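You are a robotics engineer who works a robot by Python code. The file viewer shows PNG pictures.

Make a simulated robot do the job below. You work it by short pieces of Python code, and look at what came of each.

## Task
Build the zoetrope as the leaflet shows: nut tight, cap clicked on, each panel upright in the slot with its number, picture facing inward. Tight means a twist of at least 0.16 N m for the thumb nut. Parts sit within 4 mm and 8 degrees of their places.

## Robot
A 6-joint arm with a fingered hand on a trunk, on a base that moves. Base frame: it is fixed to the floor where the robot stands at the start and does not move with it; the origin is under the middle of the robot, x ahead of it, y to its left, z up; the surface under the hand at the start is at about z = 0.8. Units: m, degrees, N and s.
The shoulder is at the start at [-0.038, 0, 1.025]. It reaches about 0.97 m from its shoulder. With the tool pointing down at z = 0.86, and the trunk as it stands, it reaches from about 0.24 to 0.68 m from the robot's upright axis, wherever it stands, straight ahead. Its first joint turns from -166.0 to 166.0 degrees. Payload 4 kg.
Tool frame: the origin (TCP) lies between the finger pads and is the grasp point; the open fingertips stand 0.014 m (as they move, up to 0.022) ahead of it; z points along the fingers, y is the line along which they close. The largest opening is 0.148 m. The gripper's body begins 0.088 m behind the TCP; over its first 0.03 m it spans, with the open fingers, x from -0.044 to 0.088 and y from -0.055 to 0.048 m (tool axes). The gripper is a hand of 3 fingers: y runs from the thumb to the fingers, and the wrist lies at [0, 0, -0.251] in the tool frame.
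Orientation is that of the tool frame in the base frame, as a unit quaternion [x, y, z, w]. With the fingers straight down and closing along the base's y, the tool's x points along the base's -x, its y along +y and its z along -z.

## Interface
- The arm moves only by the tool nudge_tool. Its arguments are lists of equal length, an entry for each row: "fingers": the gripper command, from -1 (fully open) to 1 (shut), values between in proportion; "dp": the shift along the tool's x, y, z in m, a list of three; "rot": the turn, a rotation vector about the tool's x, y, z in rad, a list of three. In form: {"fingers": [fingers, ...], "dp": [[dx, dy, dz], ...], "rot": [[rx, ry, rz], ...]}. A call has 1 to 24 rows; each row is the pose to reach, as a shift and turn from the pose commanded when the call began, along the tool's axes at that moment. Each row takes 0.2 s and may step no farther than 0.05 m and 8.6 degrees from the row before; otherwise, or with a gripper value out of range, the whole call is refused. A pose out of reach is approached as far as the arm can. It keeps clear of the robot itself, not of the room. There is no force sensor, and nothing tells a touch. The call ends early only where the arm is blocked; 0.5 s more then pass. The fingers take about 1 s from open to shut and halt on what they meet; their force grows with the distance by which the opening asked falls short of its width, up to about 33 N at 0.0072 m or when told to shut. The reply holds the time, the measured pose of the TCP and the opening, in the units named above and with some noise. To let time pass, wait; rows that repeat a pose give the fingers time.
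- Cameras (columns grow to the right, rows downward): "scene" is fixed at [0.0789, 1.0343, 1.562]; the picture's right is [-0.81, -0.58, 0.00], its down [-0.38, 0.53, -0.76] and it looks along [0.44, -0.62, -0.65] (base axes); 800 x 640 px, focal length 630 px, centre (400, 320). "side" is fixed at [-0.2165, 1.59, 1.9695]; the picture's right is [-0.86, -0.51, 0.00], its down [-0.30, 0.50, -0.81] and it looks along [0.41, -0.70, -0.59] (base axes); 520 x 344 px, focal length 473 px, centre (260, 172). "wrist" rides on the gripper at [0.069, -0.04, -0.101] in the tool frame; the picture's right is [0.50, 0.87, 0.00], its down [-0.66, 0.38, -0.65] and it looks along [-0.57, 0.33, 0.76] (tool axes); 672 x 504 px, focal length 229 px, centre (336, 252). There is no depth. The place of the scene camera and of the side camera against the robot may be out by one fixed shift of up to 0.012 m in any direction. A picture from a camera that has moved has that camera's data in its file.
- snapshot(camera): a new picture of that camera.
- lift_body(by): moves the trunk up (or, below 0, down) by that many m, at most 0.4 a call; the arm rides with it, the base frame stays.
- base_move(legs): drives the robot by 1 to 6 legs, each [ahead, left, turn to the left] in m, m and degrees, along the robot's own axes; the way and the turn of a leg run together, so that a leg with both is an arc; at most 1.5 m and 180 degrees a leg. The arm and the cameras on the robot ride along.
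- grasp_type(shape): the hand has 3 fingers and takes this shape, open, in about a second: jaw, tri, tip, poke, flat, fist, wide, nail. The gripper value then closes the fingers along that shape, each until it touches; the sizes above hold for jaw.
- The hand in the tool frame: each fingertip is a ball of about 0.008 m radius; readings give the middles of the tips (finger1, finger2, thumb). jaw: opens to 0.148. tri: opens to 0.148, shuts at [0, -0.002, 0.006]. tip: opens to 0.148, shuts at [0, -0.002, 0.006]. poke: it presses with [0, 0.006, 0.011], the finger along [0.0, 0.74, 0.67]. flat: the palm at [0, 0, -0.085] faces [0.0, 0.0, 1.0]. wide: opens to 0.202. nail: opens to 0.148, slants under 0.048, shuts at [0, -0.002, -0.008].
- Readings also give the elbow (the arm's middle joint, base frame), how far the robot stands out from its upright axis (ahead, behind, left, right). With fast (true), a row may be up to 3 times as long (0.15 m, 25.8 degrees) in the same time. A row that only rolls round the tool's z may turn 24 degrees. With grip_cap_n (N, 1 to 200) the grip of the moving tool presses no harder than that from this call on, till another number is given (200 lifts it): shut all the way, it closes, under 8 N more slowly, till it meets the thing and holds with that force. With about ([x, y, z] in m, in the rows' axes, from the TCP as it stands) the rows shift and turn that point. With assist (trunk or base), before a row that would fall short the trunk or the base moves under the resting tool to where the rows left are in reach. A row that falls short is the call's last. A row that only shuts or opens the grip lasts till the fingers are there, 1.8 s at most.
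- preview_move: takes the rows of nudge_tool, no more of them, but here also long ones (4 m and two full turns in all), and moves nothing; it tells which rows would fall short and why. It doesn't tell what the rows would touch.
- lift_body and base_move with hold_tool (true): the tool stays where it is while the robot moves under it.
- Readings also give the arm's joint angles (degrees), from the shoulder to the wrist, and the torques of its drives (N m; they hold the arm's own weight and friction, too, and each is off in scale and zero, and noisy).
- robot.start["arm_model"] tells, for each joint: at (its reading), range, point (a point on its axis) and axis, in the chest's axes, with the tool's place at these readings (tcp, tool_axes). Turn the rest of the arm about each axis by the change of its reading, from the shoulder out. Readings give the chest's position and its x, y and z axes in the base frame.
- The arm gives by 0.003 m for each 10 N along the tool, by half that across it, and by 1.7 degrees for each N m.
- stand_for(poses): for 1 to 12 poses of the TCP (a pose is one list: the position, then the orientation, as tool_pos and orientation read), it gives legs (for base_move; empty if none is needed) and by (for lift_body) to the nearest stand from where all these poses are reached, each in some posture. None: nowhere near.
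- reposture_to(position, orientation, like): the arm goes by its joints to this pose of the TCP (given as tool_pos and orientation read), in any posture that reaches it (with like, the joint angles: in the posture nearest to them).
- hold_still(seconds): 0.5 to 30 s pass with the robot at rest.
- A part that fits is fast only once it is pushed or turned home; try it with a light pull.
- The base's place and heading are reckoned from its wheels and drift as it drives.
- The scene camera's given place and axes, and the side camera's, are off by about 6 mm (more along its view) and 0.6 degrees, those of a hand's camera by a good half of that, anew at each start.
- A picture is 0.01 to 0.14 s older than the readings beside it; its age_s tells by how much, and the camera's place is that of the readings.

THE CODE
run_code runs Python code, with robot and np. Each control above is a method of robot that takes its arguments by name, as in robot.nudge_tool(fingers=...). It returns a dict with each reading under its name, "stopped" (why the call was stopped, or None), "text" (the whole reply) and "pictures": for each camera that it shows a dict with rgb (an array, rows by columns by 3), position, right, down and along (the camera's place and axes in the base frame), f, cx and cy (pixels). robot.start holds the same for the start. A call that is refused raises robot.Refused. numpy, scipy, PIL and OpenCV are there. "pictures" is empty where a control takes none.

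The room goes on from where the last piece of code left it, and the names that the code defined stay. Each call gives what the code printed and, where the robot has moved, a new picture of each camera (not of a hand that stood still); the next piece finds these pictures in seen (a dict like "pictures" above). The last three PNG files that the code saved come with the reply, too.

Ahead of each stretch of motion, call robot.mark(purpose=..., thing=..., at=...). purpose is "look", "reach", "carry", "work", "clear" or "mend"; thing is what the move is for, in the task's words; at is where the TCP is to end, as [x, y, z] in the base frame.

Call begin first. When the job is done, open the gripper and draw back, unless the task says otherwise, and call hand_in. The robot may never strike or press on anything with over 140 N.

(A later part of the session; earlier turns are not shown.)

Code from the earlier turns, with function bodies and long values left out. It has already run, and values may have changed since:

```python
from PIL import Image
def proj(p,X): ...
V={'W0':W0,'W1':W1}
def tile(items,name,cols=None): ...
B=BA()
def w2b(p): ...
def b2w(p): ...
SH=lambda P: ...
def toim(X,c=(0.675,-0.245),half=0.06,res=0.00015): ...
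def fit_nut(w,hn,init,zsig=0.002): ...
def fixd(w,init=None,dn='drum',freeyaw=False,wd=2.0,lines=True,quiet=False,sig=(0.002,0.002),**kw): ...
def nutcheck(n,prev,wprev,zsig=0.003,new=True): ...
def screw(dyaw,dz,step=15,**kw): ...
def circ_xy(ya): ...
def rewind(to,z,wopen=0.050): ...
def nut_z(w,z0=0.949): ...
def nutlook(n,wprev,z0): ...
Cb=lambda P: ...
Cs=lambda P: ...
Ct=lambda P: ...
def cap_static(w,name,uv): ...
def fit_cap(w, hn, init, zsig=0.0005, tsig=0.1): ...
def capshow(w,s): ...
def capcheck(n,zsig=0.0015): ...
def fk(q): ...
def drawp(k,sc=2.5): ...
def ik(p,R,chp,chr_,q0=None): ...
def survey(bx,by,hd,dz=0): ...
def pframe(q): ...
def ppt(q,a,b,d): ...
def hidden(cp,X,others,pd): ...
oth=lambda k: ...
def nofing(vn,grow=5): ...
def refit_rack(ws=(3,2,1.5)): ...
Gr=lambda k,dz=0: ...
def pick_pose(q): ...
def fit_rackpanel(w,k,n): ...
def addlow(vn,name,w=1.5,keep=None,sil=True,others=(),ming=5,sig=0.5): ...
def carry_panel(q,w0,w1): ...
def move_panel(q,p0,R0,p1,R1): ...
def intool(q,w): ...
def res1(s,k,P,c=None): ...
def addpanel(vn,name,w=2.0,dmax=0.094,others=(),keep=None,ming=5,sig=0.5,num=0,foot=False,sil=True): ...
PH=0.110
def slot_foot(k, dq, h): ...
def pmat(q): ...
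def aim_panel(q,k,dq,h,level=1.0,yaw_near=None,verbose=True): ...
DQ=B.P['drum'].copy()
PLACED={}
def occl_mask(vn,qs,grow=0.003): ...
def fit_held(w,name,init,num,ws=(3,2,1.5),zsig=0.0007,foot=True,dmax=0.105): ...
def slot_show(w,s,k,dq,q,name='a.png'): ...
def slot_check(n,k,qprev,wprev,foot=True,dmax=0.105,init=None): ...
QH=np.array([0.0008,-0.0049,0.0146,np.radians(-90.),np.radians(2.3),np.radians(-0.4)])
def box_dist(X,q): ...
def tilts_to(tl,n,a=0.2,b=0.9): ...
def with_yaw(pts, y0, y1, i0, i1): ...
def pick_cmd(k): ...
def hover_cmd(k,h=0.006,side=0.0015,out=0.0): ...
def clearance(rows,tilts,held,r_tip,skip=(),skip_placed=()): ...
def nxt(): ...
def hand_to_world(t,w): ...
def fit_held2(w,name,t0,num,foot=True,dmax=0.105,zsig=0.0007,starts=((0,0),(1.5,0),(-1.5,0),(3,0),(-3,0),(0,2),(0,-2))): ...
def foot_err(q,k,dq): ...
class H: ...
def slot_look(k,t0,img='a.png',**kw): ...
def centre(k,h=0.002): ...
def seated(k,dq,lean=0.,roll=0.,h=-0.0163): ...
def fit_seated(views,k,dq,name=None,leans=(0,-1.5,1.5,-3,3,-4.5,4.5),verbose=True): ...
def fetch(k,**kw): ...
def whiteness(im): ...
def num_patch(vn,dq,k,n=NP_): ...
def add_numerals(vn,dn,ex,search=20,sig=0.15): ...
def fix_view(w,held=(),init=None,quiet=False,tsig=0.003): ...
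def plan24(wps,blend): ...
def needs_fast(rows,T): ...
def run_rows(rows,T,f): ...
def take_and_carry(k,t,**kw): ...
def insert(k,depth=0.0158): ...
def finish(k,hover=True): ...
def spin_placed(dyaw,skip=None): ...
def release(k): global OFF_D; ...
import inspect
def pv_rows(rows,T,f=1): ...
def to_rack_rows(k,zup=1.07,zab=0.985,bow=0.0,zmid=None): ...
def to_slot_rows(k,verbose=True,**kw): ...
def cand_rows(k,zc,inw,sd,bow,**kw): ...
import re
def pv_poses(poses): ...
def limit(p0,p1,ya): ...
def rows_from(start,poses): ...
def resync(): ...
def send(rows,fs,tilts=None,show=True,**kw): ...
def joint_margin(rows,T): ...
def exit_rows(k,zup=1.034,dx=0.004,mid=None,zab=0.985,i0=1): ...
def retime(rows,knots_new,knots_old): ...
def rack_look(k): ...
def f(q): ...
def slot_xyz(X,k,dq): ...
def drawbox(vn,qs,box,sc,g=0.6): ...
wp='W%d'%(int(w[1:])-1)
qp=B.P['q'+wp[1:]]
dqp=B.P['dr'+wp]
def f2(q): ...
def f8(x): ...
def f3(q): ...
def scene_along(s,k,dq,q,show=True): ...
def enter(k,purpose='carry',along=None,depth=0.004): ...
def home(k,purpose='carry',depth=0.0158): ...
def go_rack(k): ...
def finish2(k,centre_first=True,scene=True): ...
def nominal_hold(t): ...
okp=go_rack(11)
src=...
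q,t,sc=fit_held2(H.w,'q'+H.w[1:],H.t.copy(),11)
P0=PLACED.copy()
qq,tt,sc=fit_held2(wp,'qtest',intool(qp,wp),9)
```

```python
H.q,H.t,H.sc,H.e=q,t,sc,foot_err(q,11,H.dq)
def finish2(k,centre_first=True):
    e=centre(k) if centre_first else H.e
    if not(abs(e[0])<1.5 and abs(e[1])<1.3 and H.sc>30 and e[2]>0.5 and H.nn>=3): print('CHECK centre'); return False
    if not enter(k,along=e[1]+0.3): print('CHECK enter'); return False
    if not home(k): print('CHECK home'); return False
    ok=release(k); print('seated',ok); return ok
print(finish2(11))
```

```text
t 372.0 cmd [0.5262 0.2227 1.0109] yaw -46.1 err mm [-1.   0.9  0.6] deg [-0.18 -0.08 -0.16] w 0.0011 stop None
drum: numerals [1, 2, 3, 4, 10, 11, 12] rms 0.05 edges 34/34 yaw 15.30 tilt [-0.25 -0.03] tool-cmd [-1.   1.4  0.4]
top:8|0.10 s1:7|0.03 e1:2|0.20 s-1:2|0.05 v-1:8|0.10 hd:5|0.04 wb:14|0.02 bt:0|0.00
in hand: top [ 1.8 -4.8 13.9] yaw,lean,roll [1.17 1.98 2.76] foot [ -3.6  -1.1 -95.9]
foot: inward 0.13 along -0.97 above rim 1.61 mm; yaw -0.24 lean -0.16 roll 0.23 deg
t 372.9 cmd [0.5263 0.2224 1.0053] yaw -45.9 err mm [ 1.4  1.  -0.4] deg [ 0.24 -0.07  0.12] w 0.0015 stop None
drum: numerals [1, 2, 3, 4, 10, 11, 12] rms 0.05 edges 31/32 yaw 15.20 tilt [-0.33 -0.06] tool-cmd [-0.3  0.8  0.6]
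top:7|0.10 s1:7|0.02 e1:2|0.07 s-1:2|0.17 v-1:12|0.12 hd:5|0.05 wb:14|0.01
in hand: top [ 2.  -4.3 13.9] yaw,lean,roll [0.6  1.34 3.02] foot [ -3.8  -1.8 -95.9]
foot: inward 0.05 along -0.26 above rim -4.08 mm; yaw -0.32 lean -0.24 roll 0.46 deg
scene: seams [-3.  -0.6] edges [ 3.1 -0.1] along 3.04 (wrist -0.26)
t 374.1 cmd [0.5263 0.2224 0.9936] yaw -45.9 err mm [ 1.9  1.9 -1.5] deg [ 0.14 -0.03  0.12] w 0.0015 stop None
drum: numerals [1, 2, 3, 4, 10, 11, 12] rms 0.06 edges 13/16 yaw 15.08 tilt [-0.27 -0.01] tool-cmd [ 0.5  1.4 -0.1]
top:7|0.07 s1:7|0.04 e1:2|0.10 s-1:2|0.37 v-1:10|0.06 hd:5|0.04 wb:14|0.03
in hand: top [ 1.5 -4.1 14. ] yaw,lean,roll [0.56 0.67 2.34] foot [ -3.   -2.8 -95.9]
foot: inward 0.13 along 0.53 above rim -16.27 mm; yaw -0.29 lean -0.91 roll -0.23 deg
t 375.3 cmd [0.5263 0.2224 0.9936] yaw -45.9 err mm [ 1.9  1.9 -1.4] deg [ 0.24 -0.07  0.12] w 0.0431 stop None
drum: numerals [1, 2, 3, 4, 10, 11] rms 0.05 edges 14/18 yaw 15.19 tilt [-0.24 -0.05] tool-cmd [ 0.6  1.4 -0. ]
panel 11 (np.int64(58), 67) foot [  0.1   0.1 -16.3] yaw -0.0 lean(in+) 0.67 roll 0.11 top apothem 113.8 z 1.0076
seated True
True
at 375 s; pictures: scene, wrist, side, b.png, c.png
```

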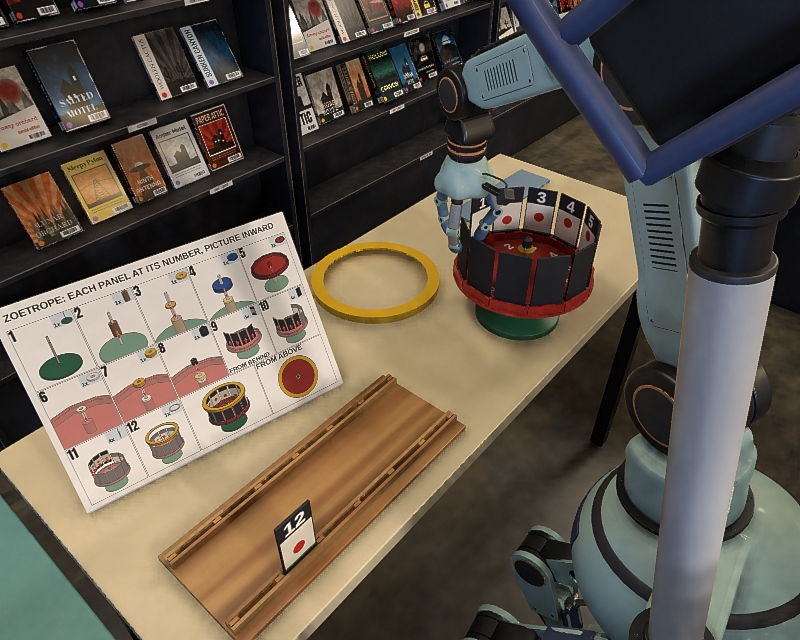

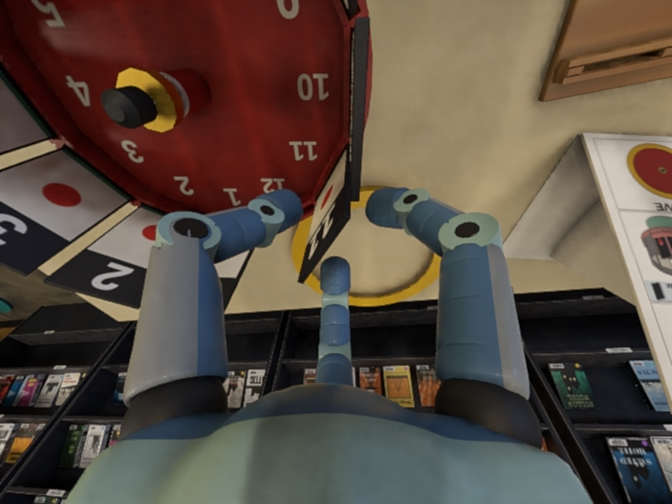

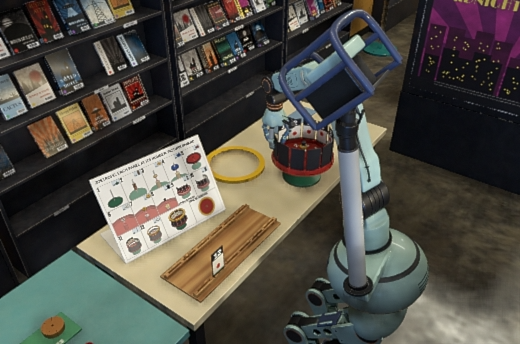

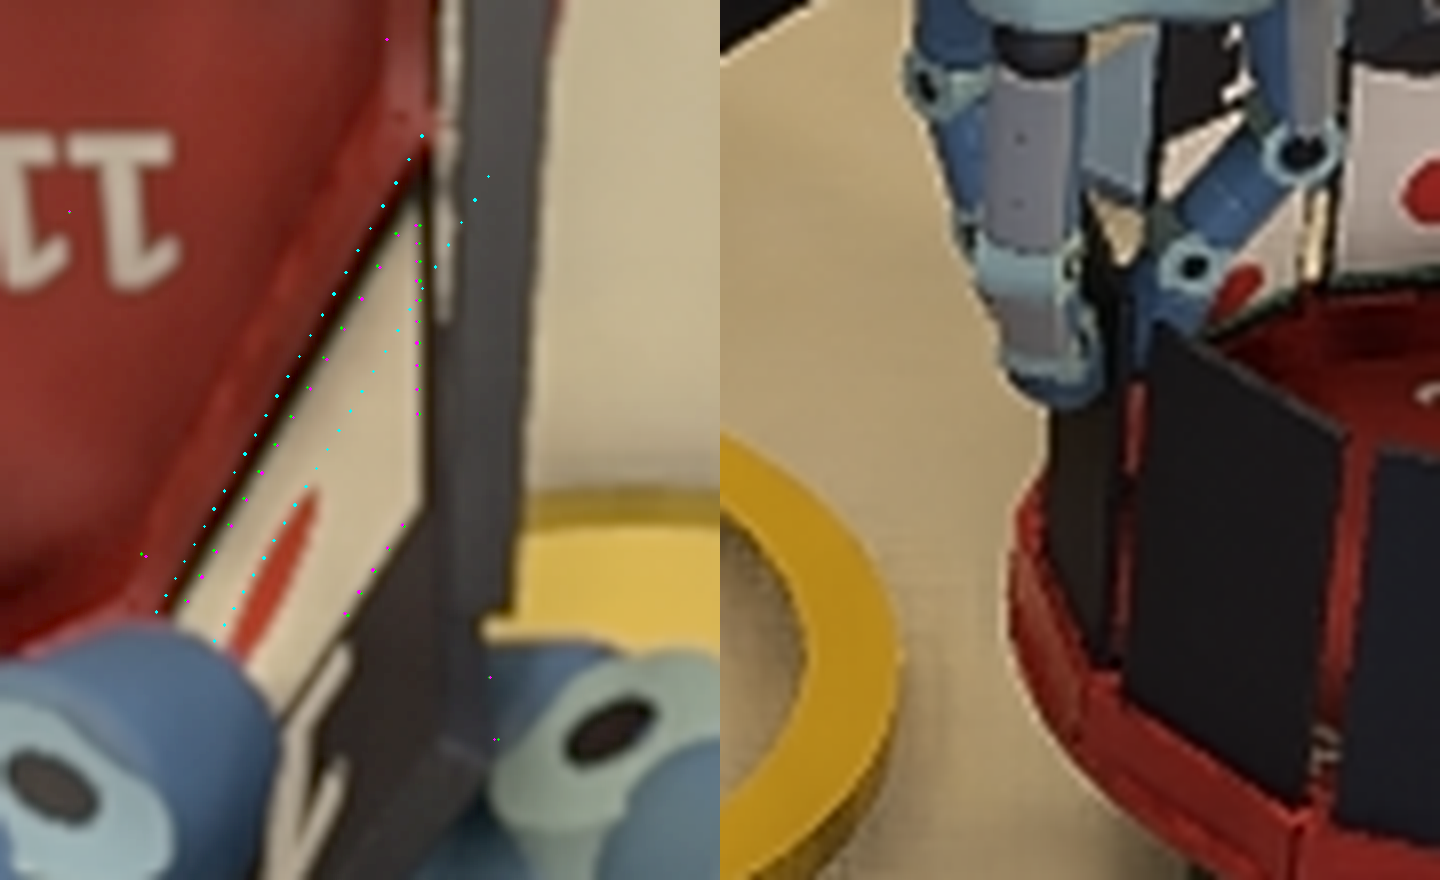

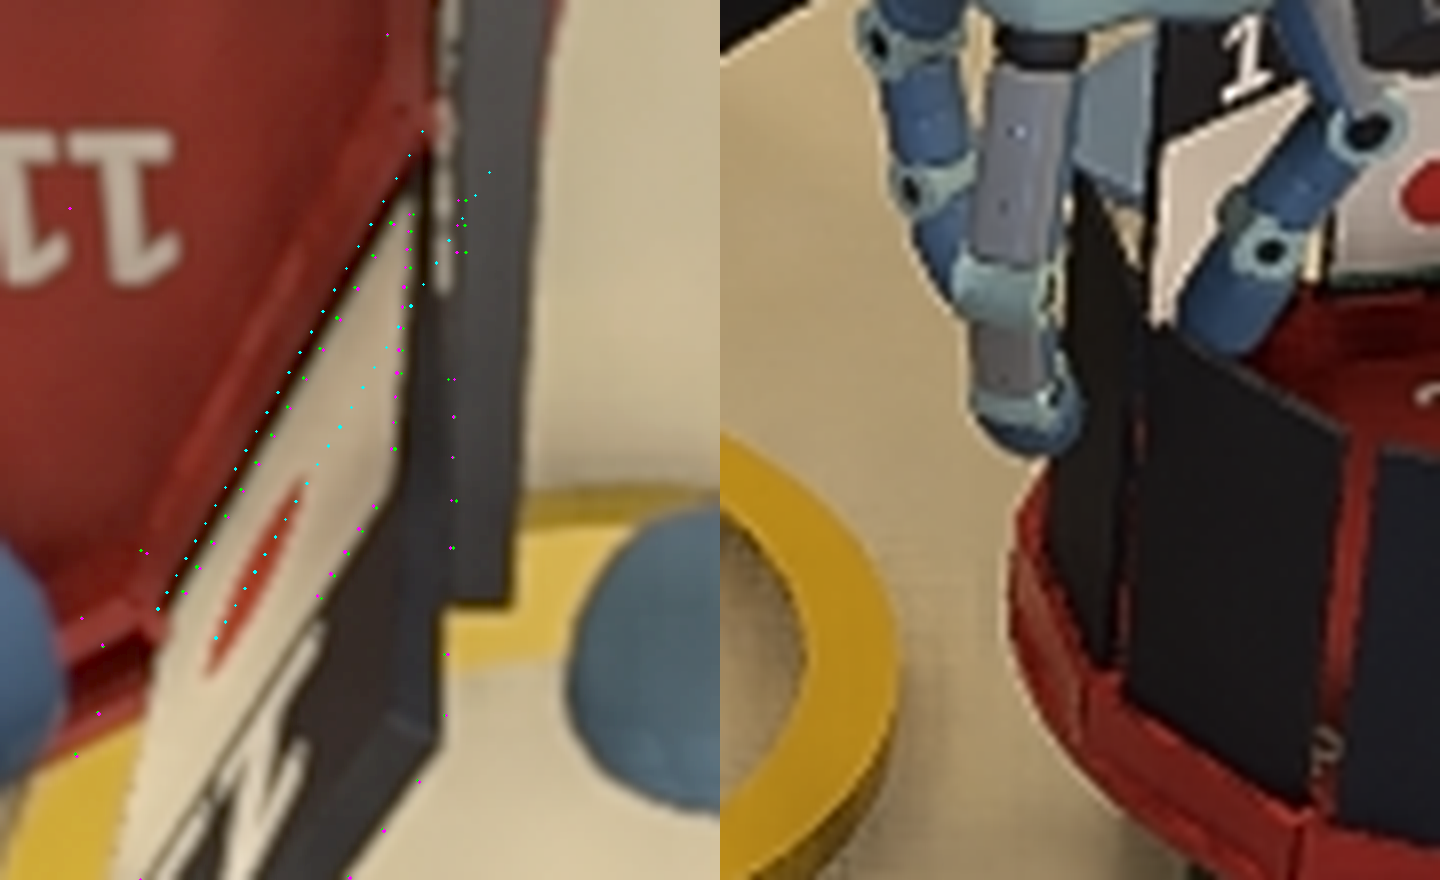

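```python
def nominal_hold(t):
    QH[:]=[t[0]+0.0005,-0.005,t[2]]+list(np.radians([-90+0.7,2.2,1.5]))
okp=go_rack(12); print(okp)
if okp:
    nominal_hold(H.pick)
    e=take_and_carry(12,H.pick,side=0.0,h=0.008,out=0.018); print(e)
    for j in (11,1):
        qj=fit_seated([H.w],j,H.dq); print([slot_xyz(ppt(qj,a_*0.02685,0,0),12,H.dq) for a_ in (1,-1)])
    for a_,d_ in ((1,0),(-1,0),(1,PH),(-1,PH)): print(a_,d_,slot_xyz(ppt(H.q,a_*0.02685,0,d_),12,H.dq))
```

```text
rows 20 [(8.7, ('slot', 11), 0), (9.0, ('rack', 12), 18), (13.7, ('slot', 10), 0), (56.4, 'cap', 0)] fast False 1.06 0.0
t 379.9 cmd [0.4315 0.7639 0.9041] yaw -95.0 err mm [-0.1  0.   0. ] deg [-0.16  0.01  0.13] w 0.0428 stop None
fit 70 0.06 in hand: top [ 0.5 -4.5 13.6] [-0.14 -0.08  0.09]
True
to slot 12 rows 22 [(8.8, 'rim', 21), (15.8, ('slot', 1), 19), (16.5, ('slot', 11), 20), (50.5, ('slot', 10), 17)] (1.055, 0, 0.012, 0) fast False
t 381.9 cmd [0.4315 0.7639 0.9041] yaw -95.0 err mm [-0.1  0.1 -0.3] deg [-0.   -0.    0.13] w 0.0051 stop None
[[0.0071, 0.0039, 0.0053], [-0.0068, 0.0048, 0.0059], [0.0002, -0.0131, 0.0065]]
t 386.7 cmd [0.575  0.1728 1.0183] yaw -75.7 err mm [ 0.7 -0.6 -0.2] deg [-0.19 -0.15  0.  ] w 0.0042 stop None
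j7 -42.3
drum: numerals [1, 2, 3, 4, 5, 12] rms 0.05 edges 24/28 yaw 15.20 tilt [-0.13  0.08] tool-cmd [-0.2 -0.8  0.9]
top:6|0.03 s1:7|0.03 e1:1|0.21 s-1:12|0.08 v-1:12|0.08 hd:6|0.05 wb:14|0.23 bt:12|0.18
in hand: top [ 0.7 -5.1 13.7] yaw,lean,roll [-0.14  1.62  1.92] foot [ -3.   -1.9 -96.2]
foot: inward -16.39 along 1.96 above rim 9.41 mm; yaw -1.09 lean -0.52 roll -0.00 deg
[-16.3925   1.9641   9.4114]
panel 11 (np.int64(14), 23) foot [  1.6   0.4 -16.3] yaw 0.2 lean(in+) -2.42 roll -0.07 top apothem 118.2 z 1.0071
[array([ -0.8, -35.7,  93.5]), array([ 26.2, -82.1,  93.4])]
panel 1 (np.int64(18), 22) foot [  0.3   0.5 -16.3] yaw -0.1 lean(in+) -0.18 roll 0.04 top apothem 115.3 z 1.0075
[array([29.1, 81.3, 93.8]), array([ 2.2, 34.9, 93.8])]
1 0 [-16.9  28.8 119.4]
-1 0 [-17.9 -24.9 119.4]
1 0.11 [-15.9  28.8   9.4]
-1 0.11 [-16.9 -24.9   9.4]
at 387 s; pictures: scene, wrist, side, p.png, a.png
```

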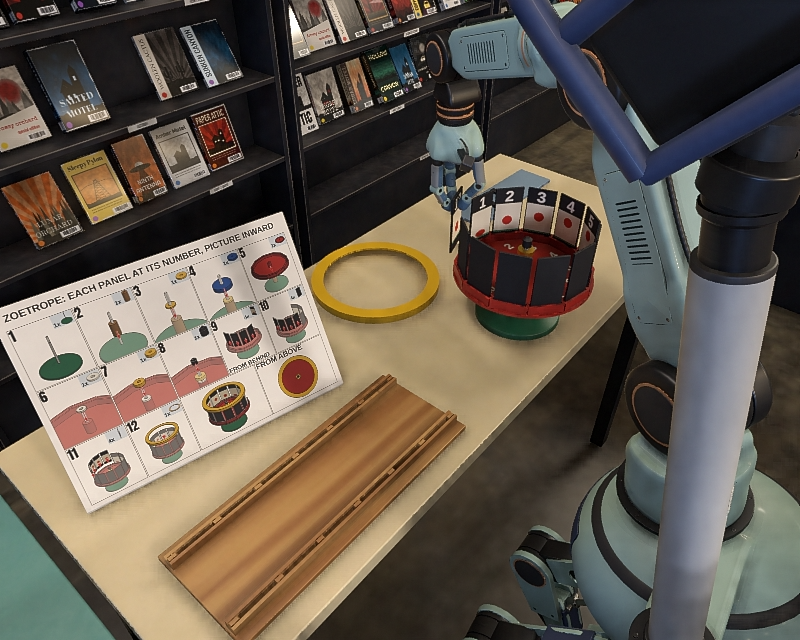

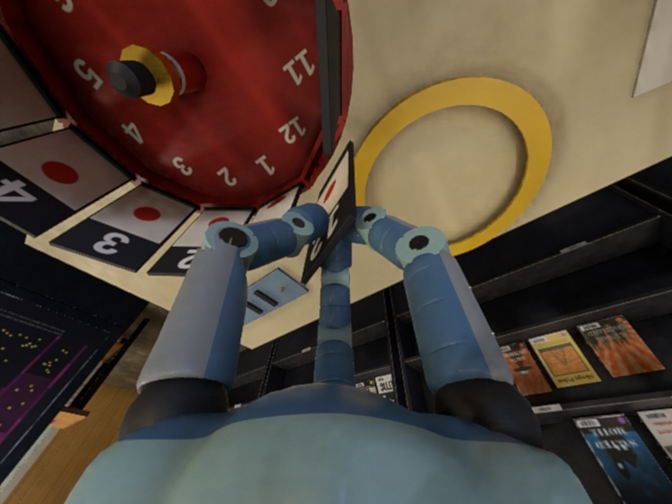

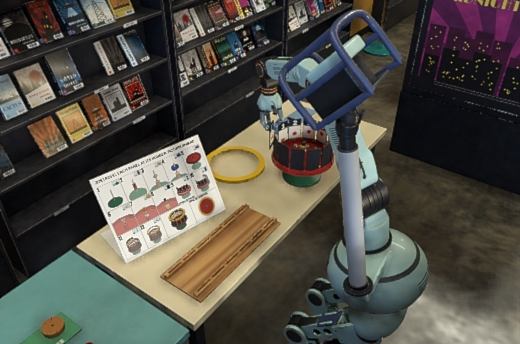

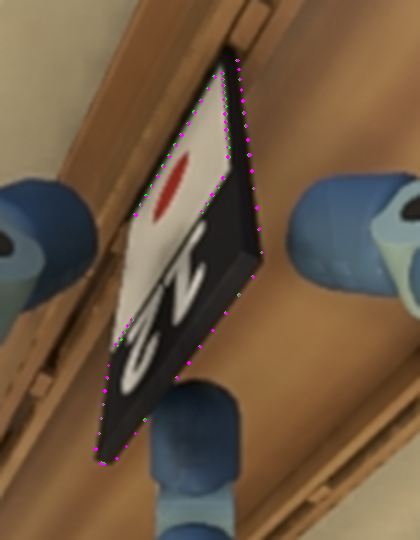

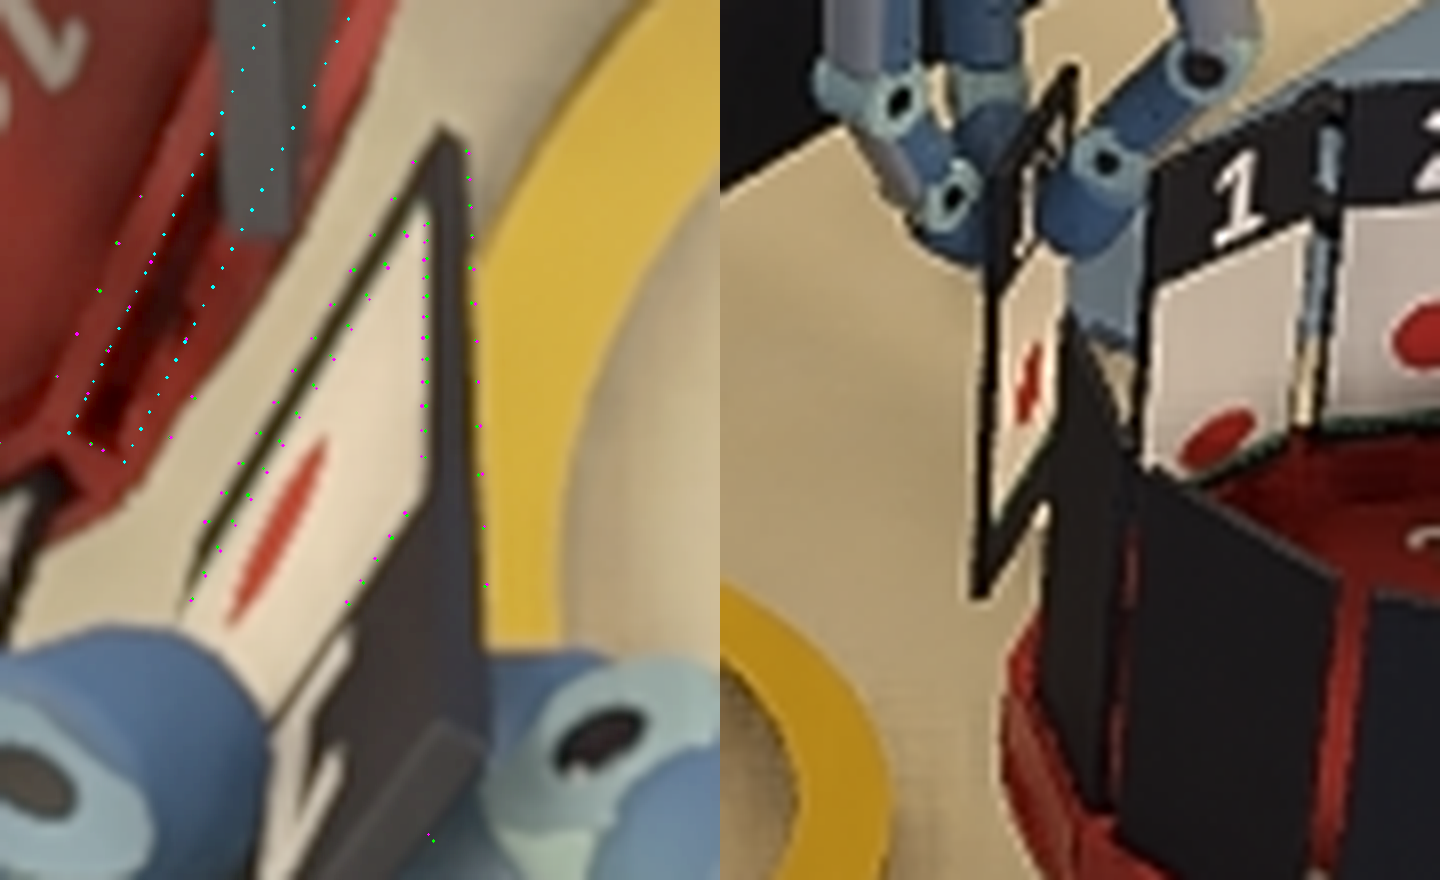

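```python
w12=H.w; s12=H.s
e=centre(12,h=0.0028)
print(finish2(12,centre_first=False))
```

```text
t 387.8 cmd [0.5578 0.1703 1.0117] yaw -74.7 err mm [-0.2  0.6 -0.4] deg [-0.02 -0.   -0.19] w 0.0042 stop None
drum: numerals [1, 2, 3, 4, 5, 11] rms 0.04 edges 25/28 yaw 15.27 tilt [-0.17  0.08] tool-cmd [-0.7  0.8  0.6]
top:5|0.02 s1:7|0.03 e1:2|0.09 s-1:2|0.10 v-1:6|0.05 hd:7|0.05 wb:14|0.04 bt:0|0.00
in hand: top [ 0.8 -5.  13.8] yaw,lean,roll [-0.13  1.44  2.31] foot [ -3.6  -2.3 -96. ]
foot: inward 0.41 along -2.62 above rim 2.58 mm; yaw -0.17 lean -0.19 roll 0.65 deg
CHECK centre
False
at 388 s; pictures: scene, wrist, side, b.png
```

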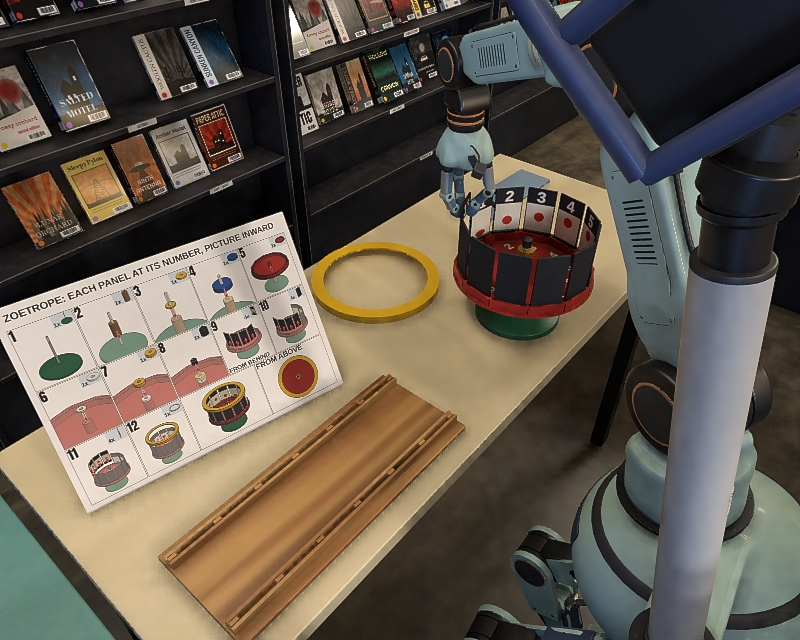

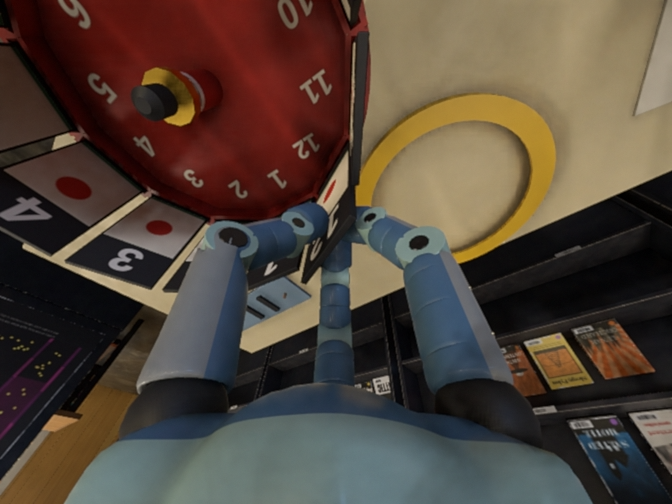

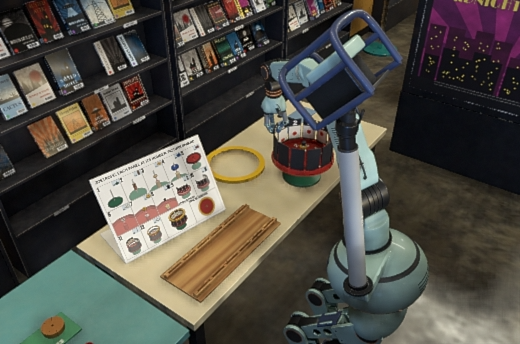

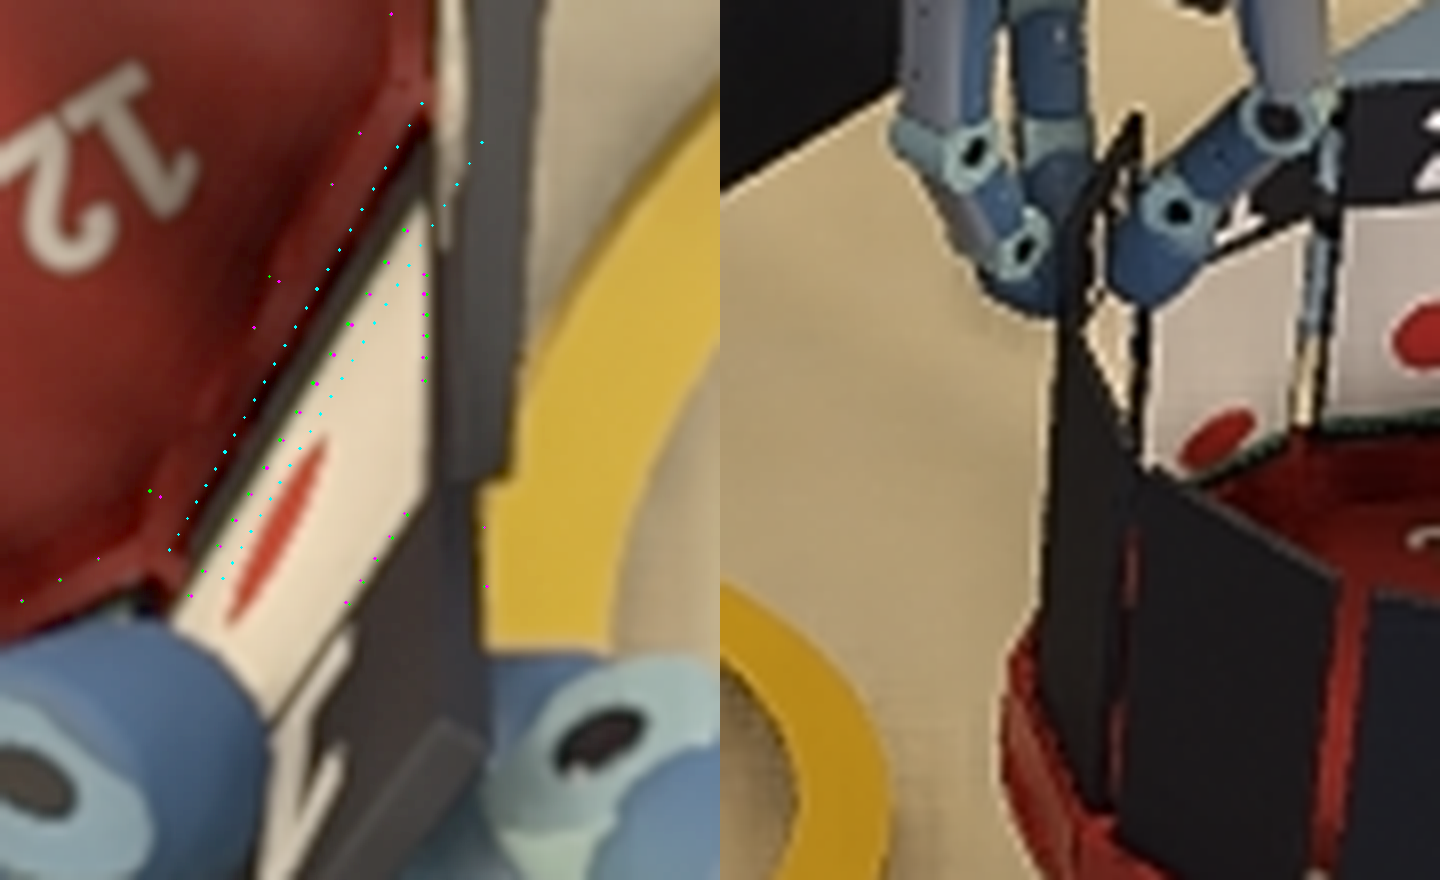

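```python
t_prev=intool(B.P['q'+w12[1:]],w12); tm=(t_prev+H.t)/2
H.q=hand_to_world(tm,H.w); aim_panel(H.q,12,H.dq,0)
e=centre(12,h=0.002)
q2=hand_to_world(t_prev,H.w); aim_panel(q2,12,H.dq,0)
e2=foot_err(q2,12,H.dq)
if abs(e[1]+e2[1])/2<1.0 and abs(e[0])<1.2 and e[2]>0.5:
    if enter(12,along=(e[1]+e2[1])/2+0.1) and home(12): print('seated',release(12))
    else: print('CHECK')
```

```text
foot: inward 0.25 along -2.29 above rim 2.51 mm; yaw -0.17 lean -0.10 roll 0.46 deg
t 388.5 cmd [0.5583 0.1689 1.0112] yaw -74.5 err mm [0.  0.7 0.4] deg [-0.04 -0.16  0.06] w 0.0042 stop None
drum: numerals [1, 2, 3, 4, 5, 11] rms 0.05 edges 23/28 yaw 15.26 tilt [-0.06  0.13] tool-cmd [-0.6  0.3  0. ]
top:6|0.11 s1:7|0.04 e1:2|0.08 s-1:2|0.11 v-1:12|0.07 hd:6|0.06 wb:14|0.04 bt:1|1.71
in hand: top [ 0.7 -5.  13.9] yaw,lean,roll [-0.19  1.49  2.1 ] foot [ -3.3  -2.2 -96. ]
foot: inward 0.15 along 0.49 above rim 1.79 mm; yaw 0.32 lean -0.06 roll -0.03 deg
foot: inward -0.08 along 0.83 above rim 1.63 mm; yaw 0.37 lean 0.07 roll -0.21 deg
t 389.4 cmd [0.5582 0.1696 1.0055] yaw -74.8 err mm [ 0.  -0.3 -0.5] deg [-0.09 -0.12 -0.04] w 0.0041 stop None
drum: numerals [1, 2, 3, 4, 5, 11] rms 0.04 edges 27/31 yaw 15.35 tilt [-0.09  0.12] tool-cmd [-0.8  0.1  0.2]
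top:4|0.07 s1:7|0.02 e1:2|0.05 s-1:1|0.06 v-1:12|0.09 hd:6|0.04 wb:14|0.03
in hand: top [ 0.6 -5.2 13.7] yaw,lean,roll [0.01 1.85 1.9 ] foot [ -3.   -1.6 -96.2]
foot: inward -0.12 along 0.46 above rim -4.13 mm; yaw -0.06 lean 0.28 roll -0.25 deg
scene: seams [3. 3.] edges [-2.4  1.7] along -2.89 (wrist 0.46)
t 390.5 cmd [0.5582 0.1696 0.9938] yaw -74.8 err mm [ 1.8  1.6 -0.4] deg [-0.09 -0.12 -0.04] w 0.0041 stop None
drum: numerals [1, 2, 3, 4, 5, 11, 12] rms 0.05 edges 8/11 yaw 15.28 tilt [-0.14  0.03] tool-cmd [-0.1  0.3  0.2]
top:6|0.07 s1:7|0.05 e1:2|0.14 s-1:0|0.00 v-1:12|0.09 hd:6|0.04 wb:14|0.05
in hand: top [ 1.2 -4.8 13.4] yaw,lean,roll [0.18 1.25 2.27] foot [ -3.1  -2.4 -96.5]
foot: inward -0.11 along 0.14 above rim -16.22 mm; yaw 0.03 lean -0.30 roll 0.14 deg
t 391.7 cmd [0.5582 0.1696 0.9938] yaw -74.8 err mm [ 1.7  1.7 -0.1] deg [-0.09 -0.12 -0.04] w 0.0424 stop None
drum: numerals [2, 3, 4, 5, 11] rms 0.02 edges 8/10 yaw 15.31 tilt [-0.11  0.07] tool-cmd [-0.3  0.4  0.6]
panel 12 (np.int64(47), 52) foot [ -0.1  -0.1 -16.2] yaw -0.1 lean(in+) 0.04 roll 0.11 top apothem 115.2 z 1.0075
seated True
at 392 s; pictures: scene, wrist, side, b.png, c.png
```

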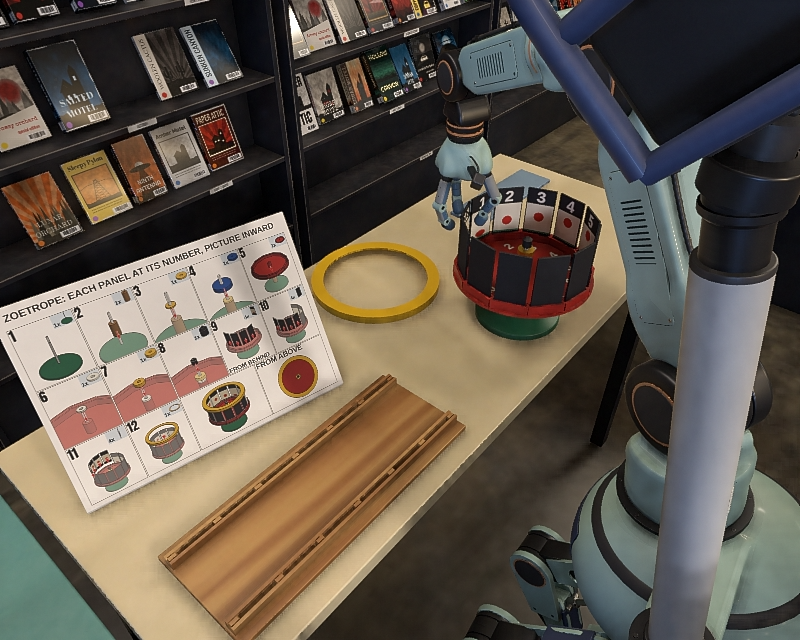

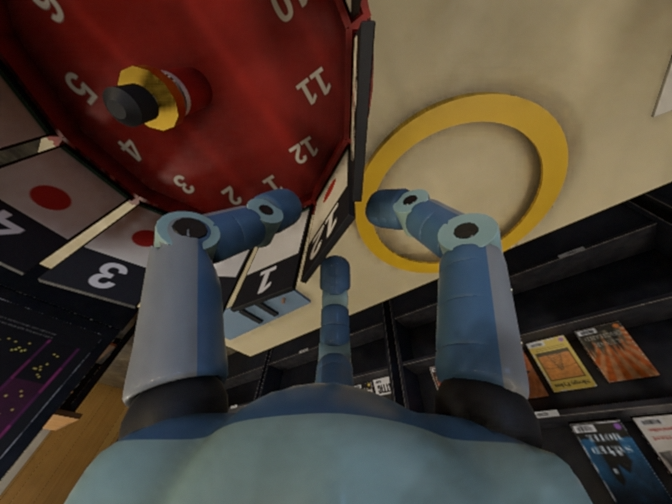

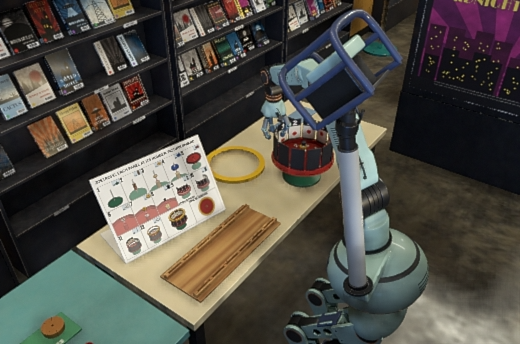

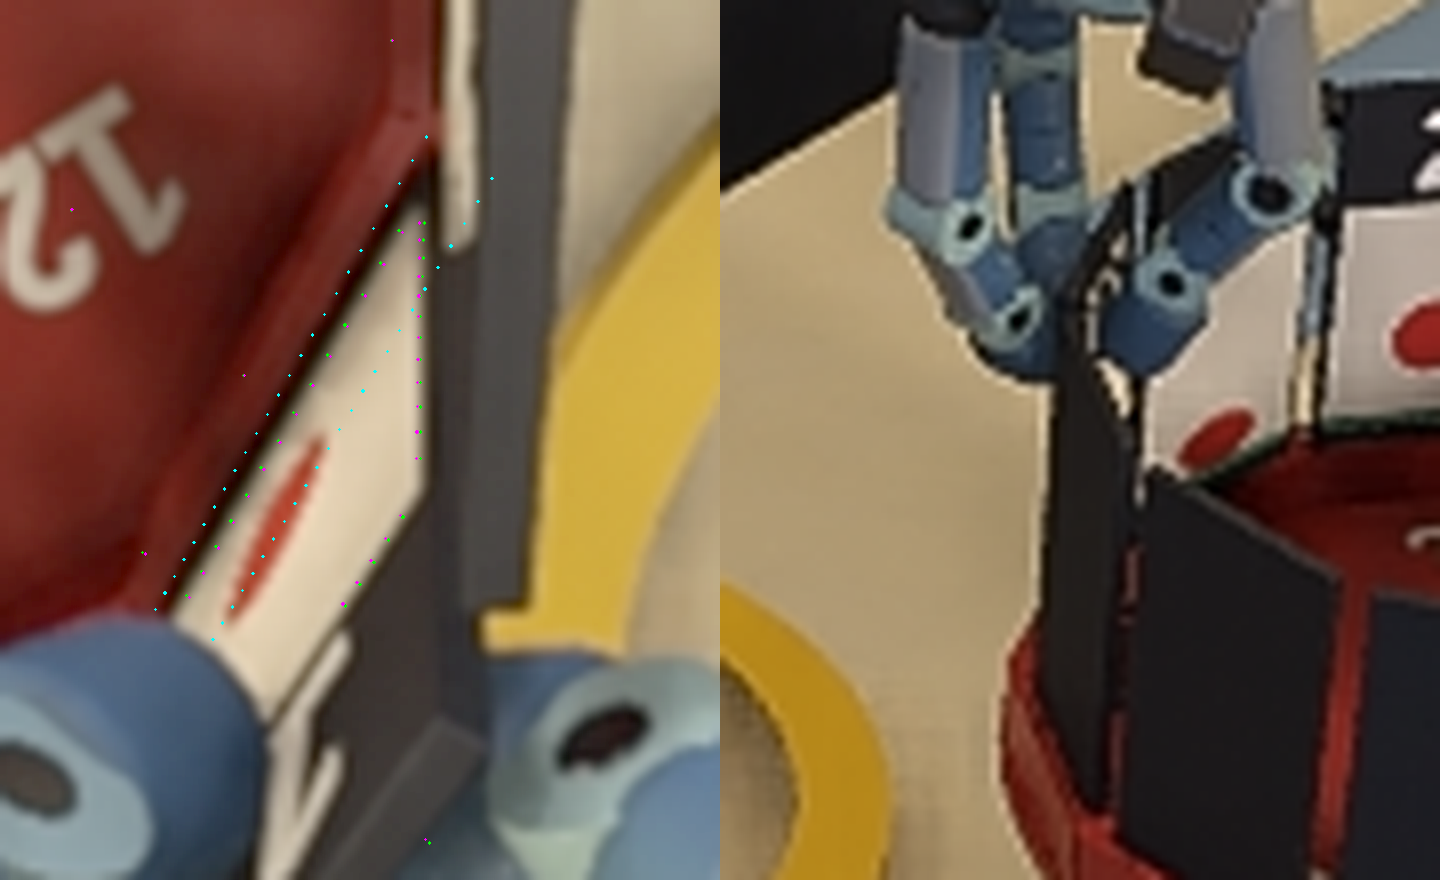

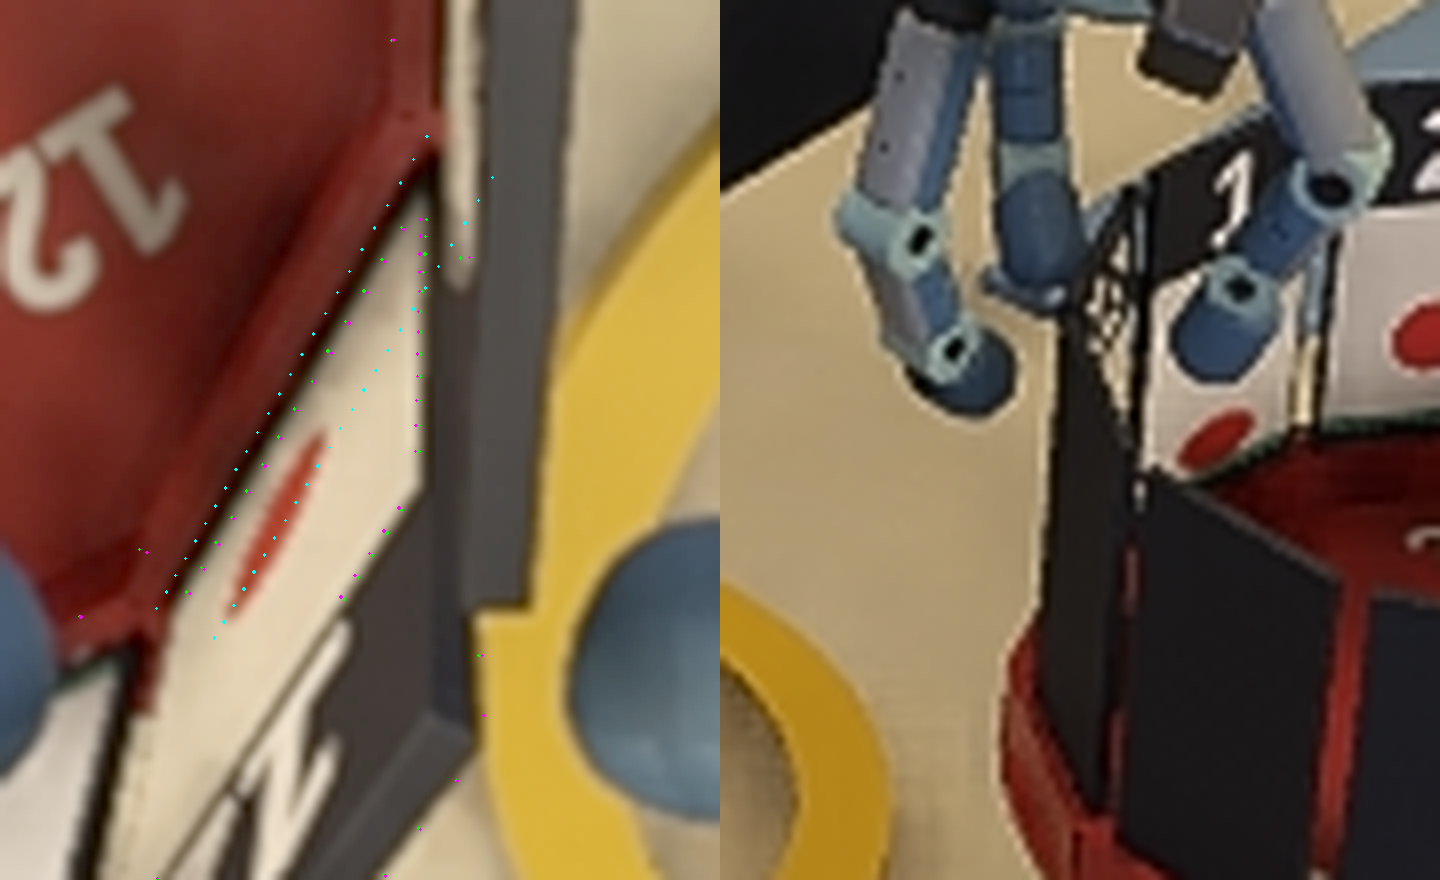

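```python
s=H.s; a=V[s]['f32'] if 'f32' in V[s] else V[s]['rgb']
print(V[s].keys())
Image.fromarray(np.clip(a[330:490,120:340],0,255).astype(np.uint8)).resize((1320,960),Image.LANCZOS).save('a.png')
print([k for k in V if k[0]=='W'])
print([k for k in B.P if not re.match(r'(n_|q|dr|f\d)',k)])
print(B.P['ring'], B.P.get('table'))
```

```text
dict_keys(['position', 'right', 'down', 'along', 'f', 'cx', 'cy', 'age_s', 'rgb', 'f32'])
['W0', 'W1', 'W2', 'W3', 'W4', 'W5', 'W6', 'W7', 'W8', 'W9', 'W10', 'W11', 'W12', 'W13', 'W14', 'W15', 'W16', 'W17', 'W18', 'W19', 'W20', 'W21', 'W22', 'W23', 'W24', 'W25', 'W26', 'W27', 'W28', 'W29', 'W30', 'W31', 'W32', 'W33', 'W34', 'W35', 'W36', 'W37', 'W38', 'W39', 'W40', 'W41', 'W42', 'W43', 'W44', 'W45', 'W46', 'W47', 'W48', 'W49', 'W50', 'W51', 'W52', 'W53', 'W54', 'W55', 'W56', 'W57', 'W58', 'W59', 'W60', 'W61', 'W62', 'W63', 'W64', 'W65', 'W66', 'W67', 'W68', 'W69', 'W70', 'W71', 'W72', 'W73', 'W74', 'W75', 'W76', 'W77', 'W78', 'W79', 'W80', 'W81', 'W82', 'W83', 'W84', 'W85', 'W86', 'W87', 'W88', 'W89', 'W90', 'W91', 'W92', 'W93', 'W94', 'W95', 'W96', 'W97', 'W98', 'W99', 'W100', 'W101', 'W102', 'W103', 'W104', 'W105', 'W106', 'W107', 'W108', 'W109', 'W110', 'W111', 'W112', 'W113', 'W114', 'W115', 'W116', 'W117', 'W118', 'W119', 'W120', 'W121', 'W122', 'W123', 'W124', 'W125', 'W126', 'W127', 'W128', 'W129', 'W130', 'W131', 'W132', 'W133', 'W134', 'W135', 'W136', 'W137', 'W138', 'W139', 'W140', 'W141', 'W142', 'W143', 'W144', 'W145', 'W146', 'W147', 'W148', 'W149']
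['mw', 'ms', 'g0', 'tip', 'foot', 'nutp', 'spp', 'brp', 'whp', 'tc1', 'tc2', 'tc3', 'tab', 'hubp', 'c1', 'c2', 'c3', 'c4', 'c5', 'zt', 'ztray', 'base', 'ring', 'spacer', 'nut', 'brass', 'white', 'blue', 'ztip', 'zfoot', 'sp2', 'rsh', 'h6', 'h7', 'zsp', 'spo', 'h17', 'h18', 'tb', 'h19', 'h20', 'bro', 'h25', 'tbl', 'h26', 'dg', 'hub', 'h31', 'table', 'rack', 'h32', 'h33', 'h34', 'wh2', 'wh3', 'md', 'g1', 'tmpw', 'tw', 'h50', 'h51', 'wseat', 'nut2', 'nut3', 'tn', 'h56', 'h57', 'h58', 'h59', 'h60', 'h61', 'h62', 'h63', 'nz', 'cap', 'cap2', 'cap3', 'h70', 'h71', 'h72', 'h73', 'h74', 'h75', 'h76', 'h77', 'g2', 'pd', 'pb', 'p8', 'p3', 'p11', 'p6', 'p1', 'p10', 'p4', 'p12', 'p7', 'p2', 'p9', 'p5', 'pw', 'eb', 'g1_', 'g2_']
[0.7256 0.2143 0.8141 0.1302 0.1056] [ 0.2669 -0.4215 -0.0853  0.5453  1.3766]
at 392 s; pictures: a.png
```

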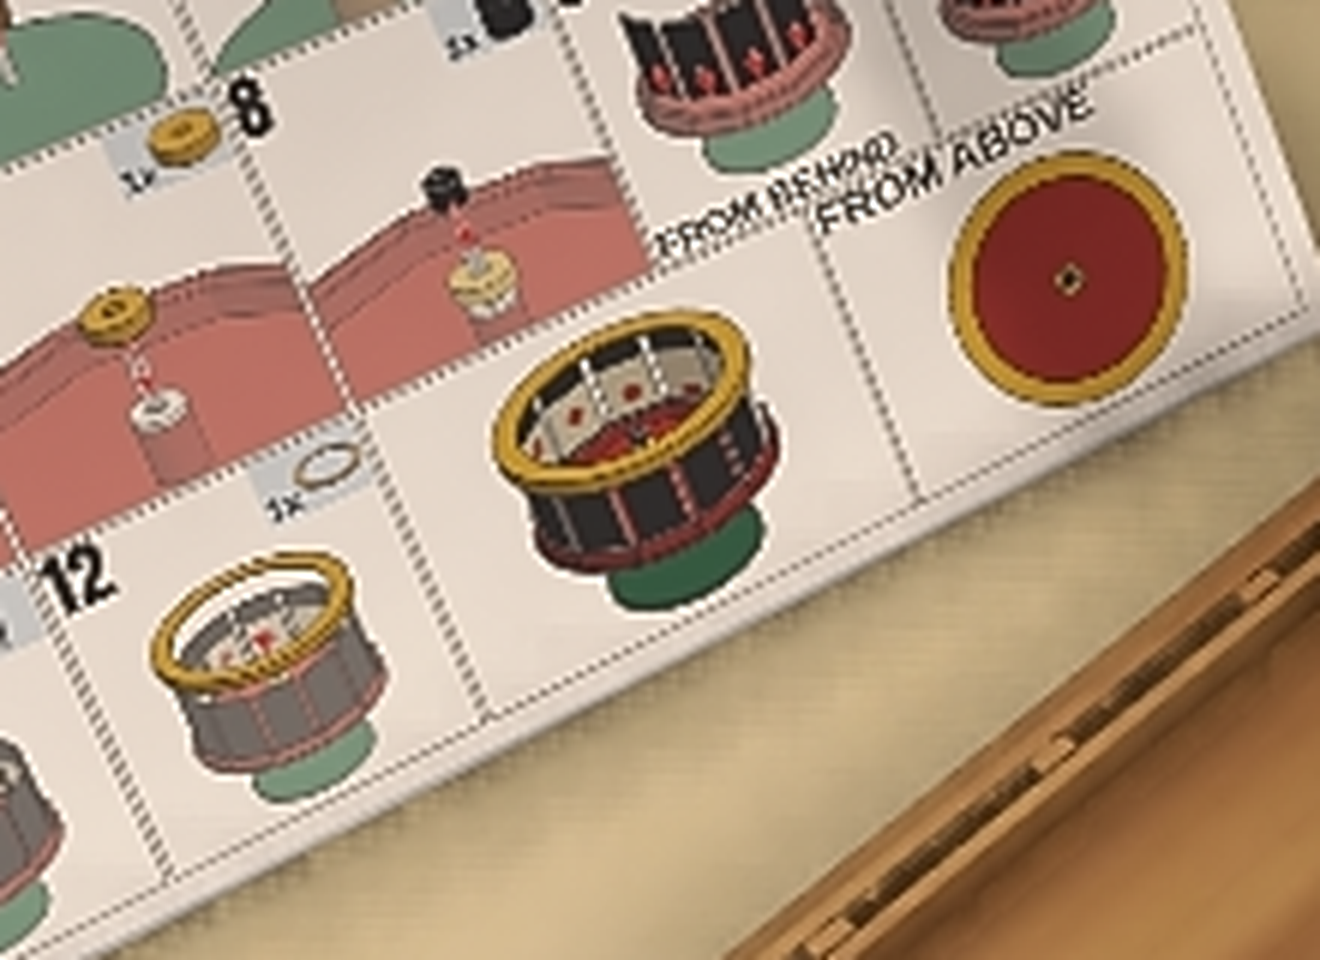

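```python
def gam(a,g=0.75): return np.clip((np.asarray(a,float)/255.)**g*255,0,255).astype(np.uint8)
tile([(gam(V[H.s]['f32']),(305,232,447,332),9)],'a.png')
tile([(gam(V['W149']['f32']),(345,80,580,290),5)],'b.png')
tile([(gam(V[w12]['f32']),(345,65,565,265),5)],'c.png')
print(B.P['zt'],B.P['ring'])
# best views of the ring so far
c=np.r_[B.P['ring'][:2],0.81]; L=[]
for k in V:
    if k[0]!='W' or k not in B.views if hasattr(B,'views') else False: continue
    try: cam=B.cam(k)
    except Exception: continue
    if k[0]!='W': continue
    d=c-cam['position']; u=proj(cam,c)
    if d@cam['along']>0.05 and 0<u[0]<672 and 0<u[1]<380: L.append((round(float(np.linalg.norm(d)),3),k,np.round(u),np.round(cam['position'],2)))
print(*sorted(L,key=lambda x:x[0])[:12],sep='\n')
```

```text
[0.7998] [0.7256 0.2143 0.8141 0.1302 0.1056]
(0.334, 'W49', array([551., 293.]), array([ 0.58, -0.04,  0.96]))
(0.336, 'W78', array([543.,  56.]), array([0.55, 0.13, 1.09]))
(0.343, 'W86', array([508., 133.]), array([0.54, 0.19, 1.1 ]))
(0.344, 'W85', array([506., 133.]), array([0.54, 0.19, 1.1 ]))
(0.358, 'W148', array([449., 207.]), array([0.51, 0.23, 1.09]))
(0.359, 'W84', array([496., 132.]), array([0.54, 0.19, 1.12]))
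(0.359, 'W149', array([449., 207.]), array([0.51, 0.23, 1.09]))
(0.36, 'W83', array([493., 126.]), array([0.54, 0.19, 1.12]))
(0.368, 'W147', array([447., 203.]), array([0.51, 0.23, 1.11]))
(0.369, 'W144', array([439., 191.]), array([0.53, 0.23, 1.12]))
(0.373, 'W146', array([445., 201.]), array([0.51, 0.23, 1.11]))
(0.374, 'W145', array([444., 202.]), array([0.51, 0.23, 1.11]))
at 392 s; pictures: a.png, b.png, c.png
```

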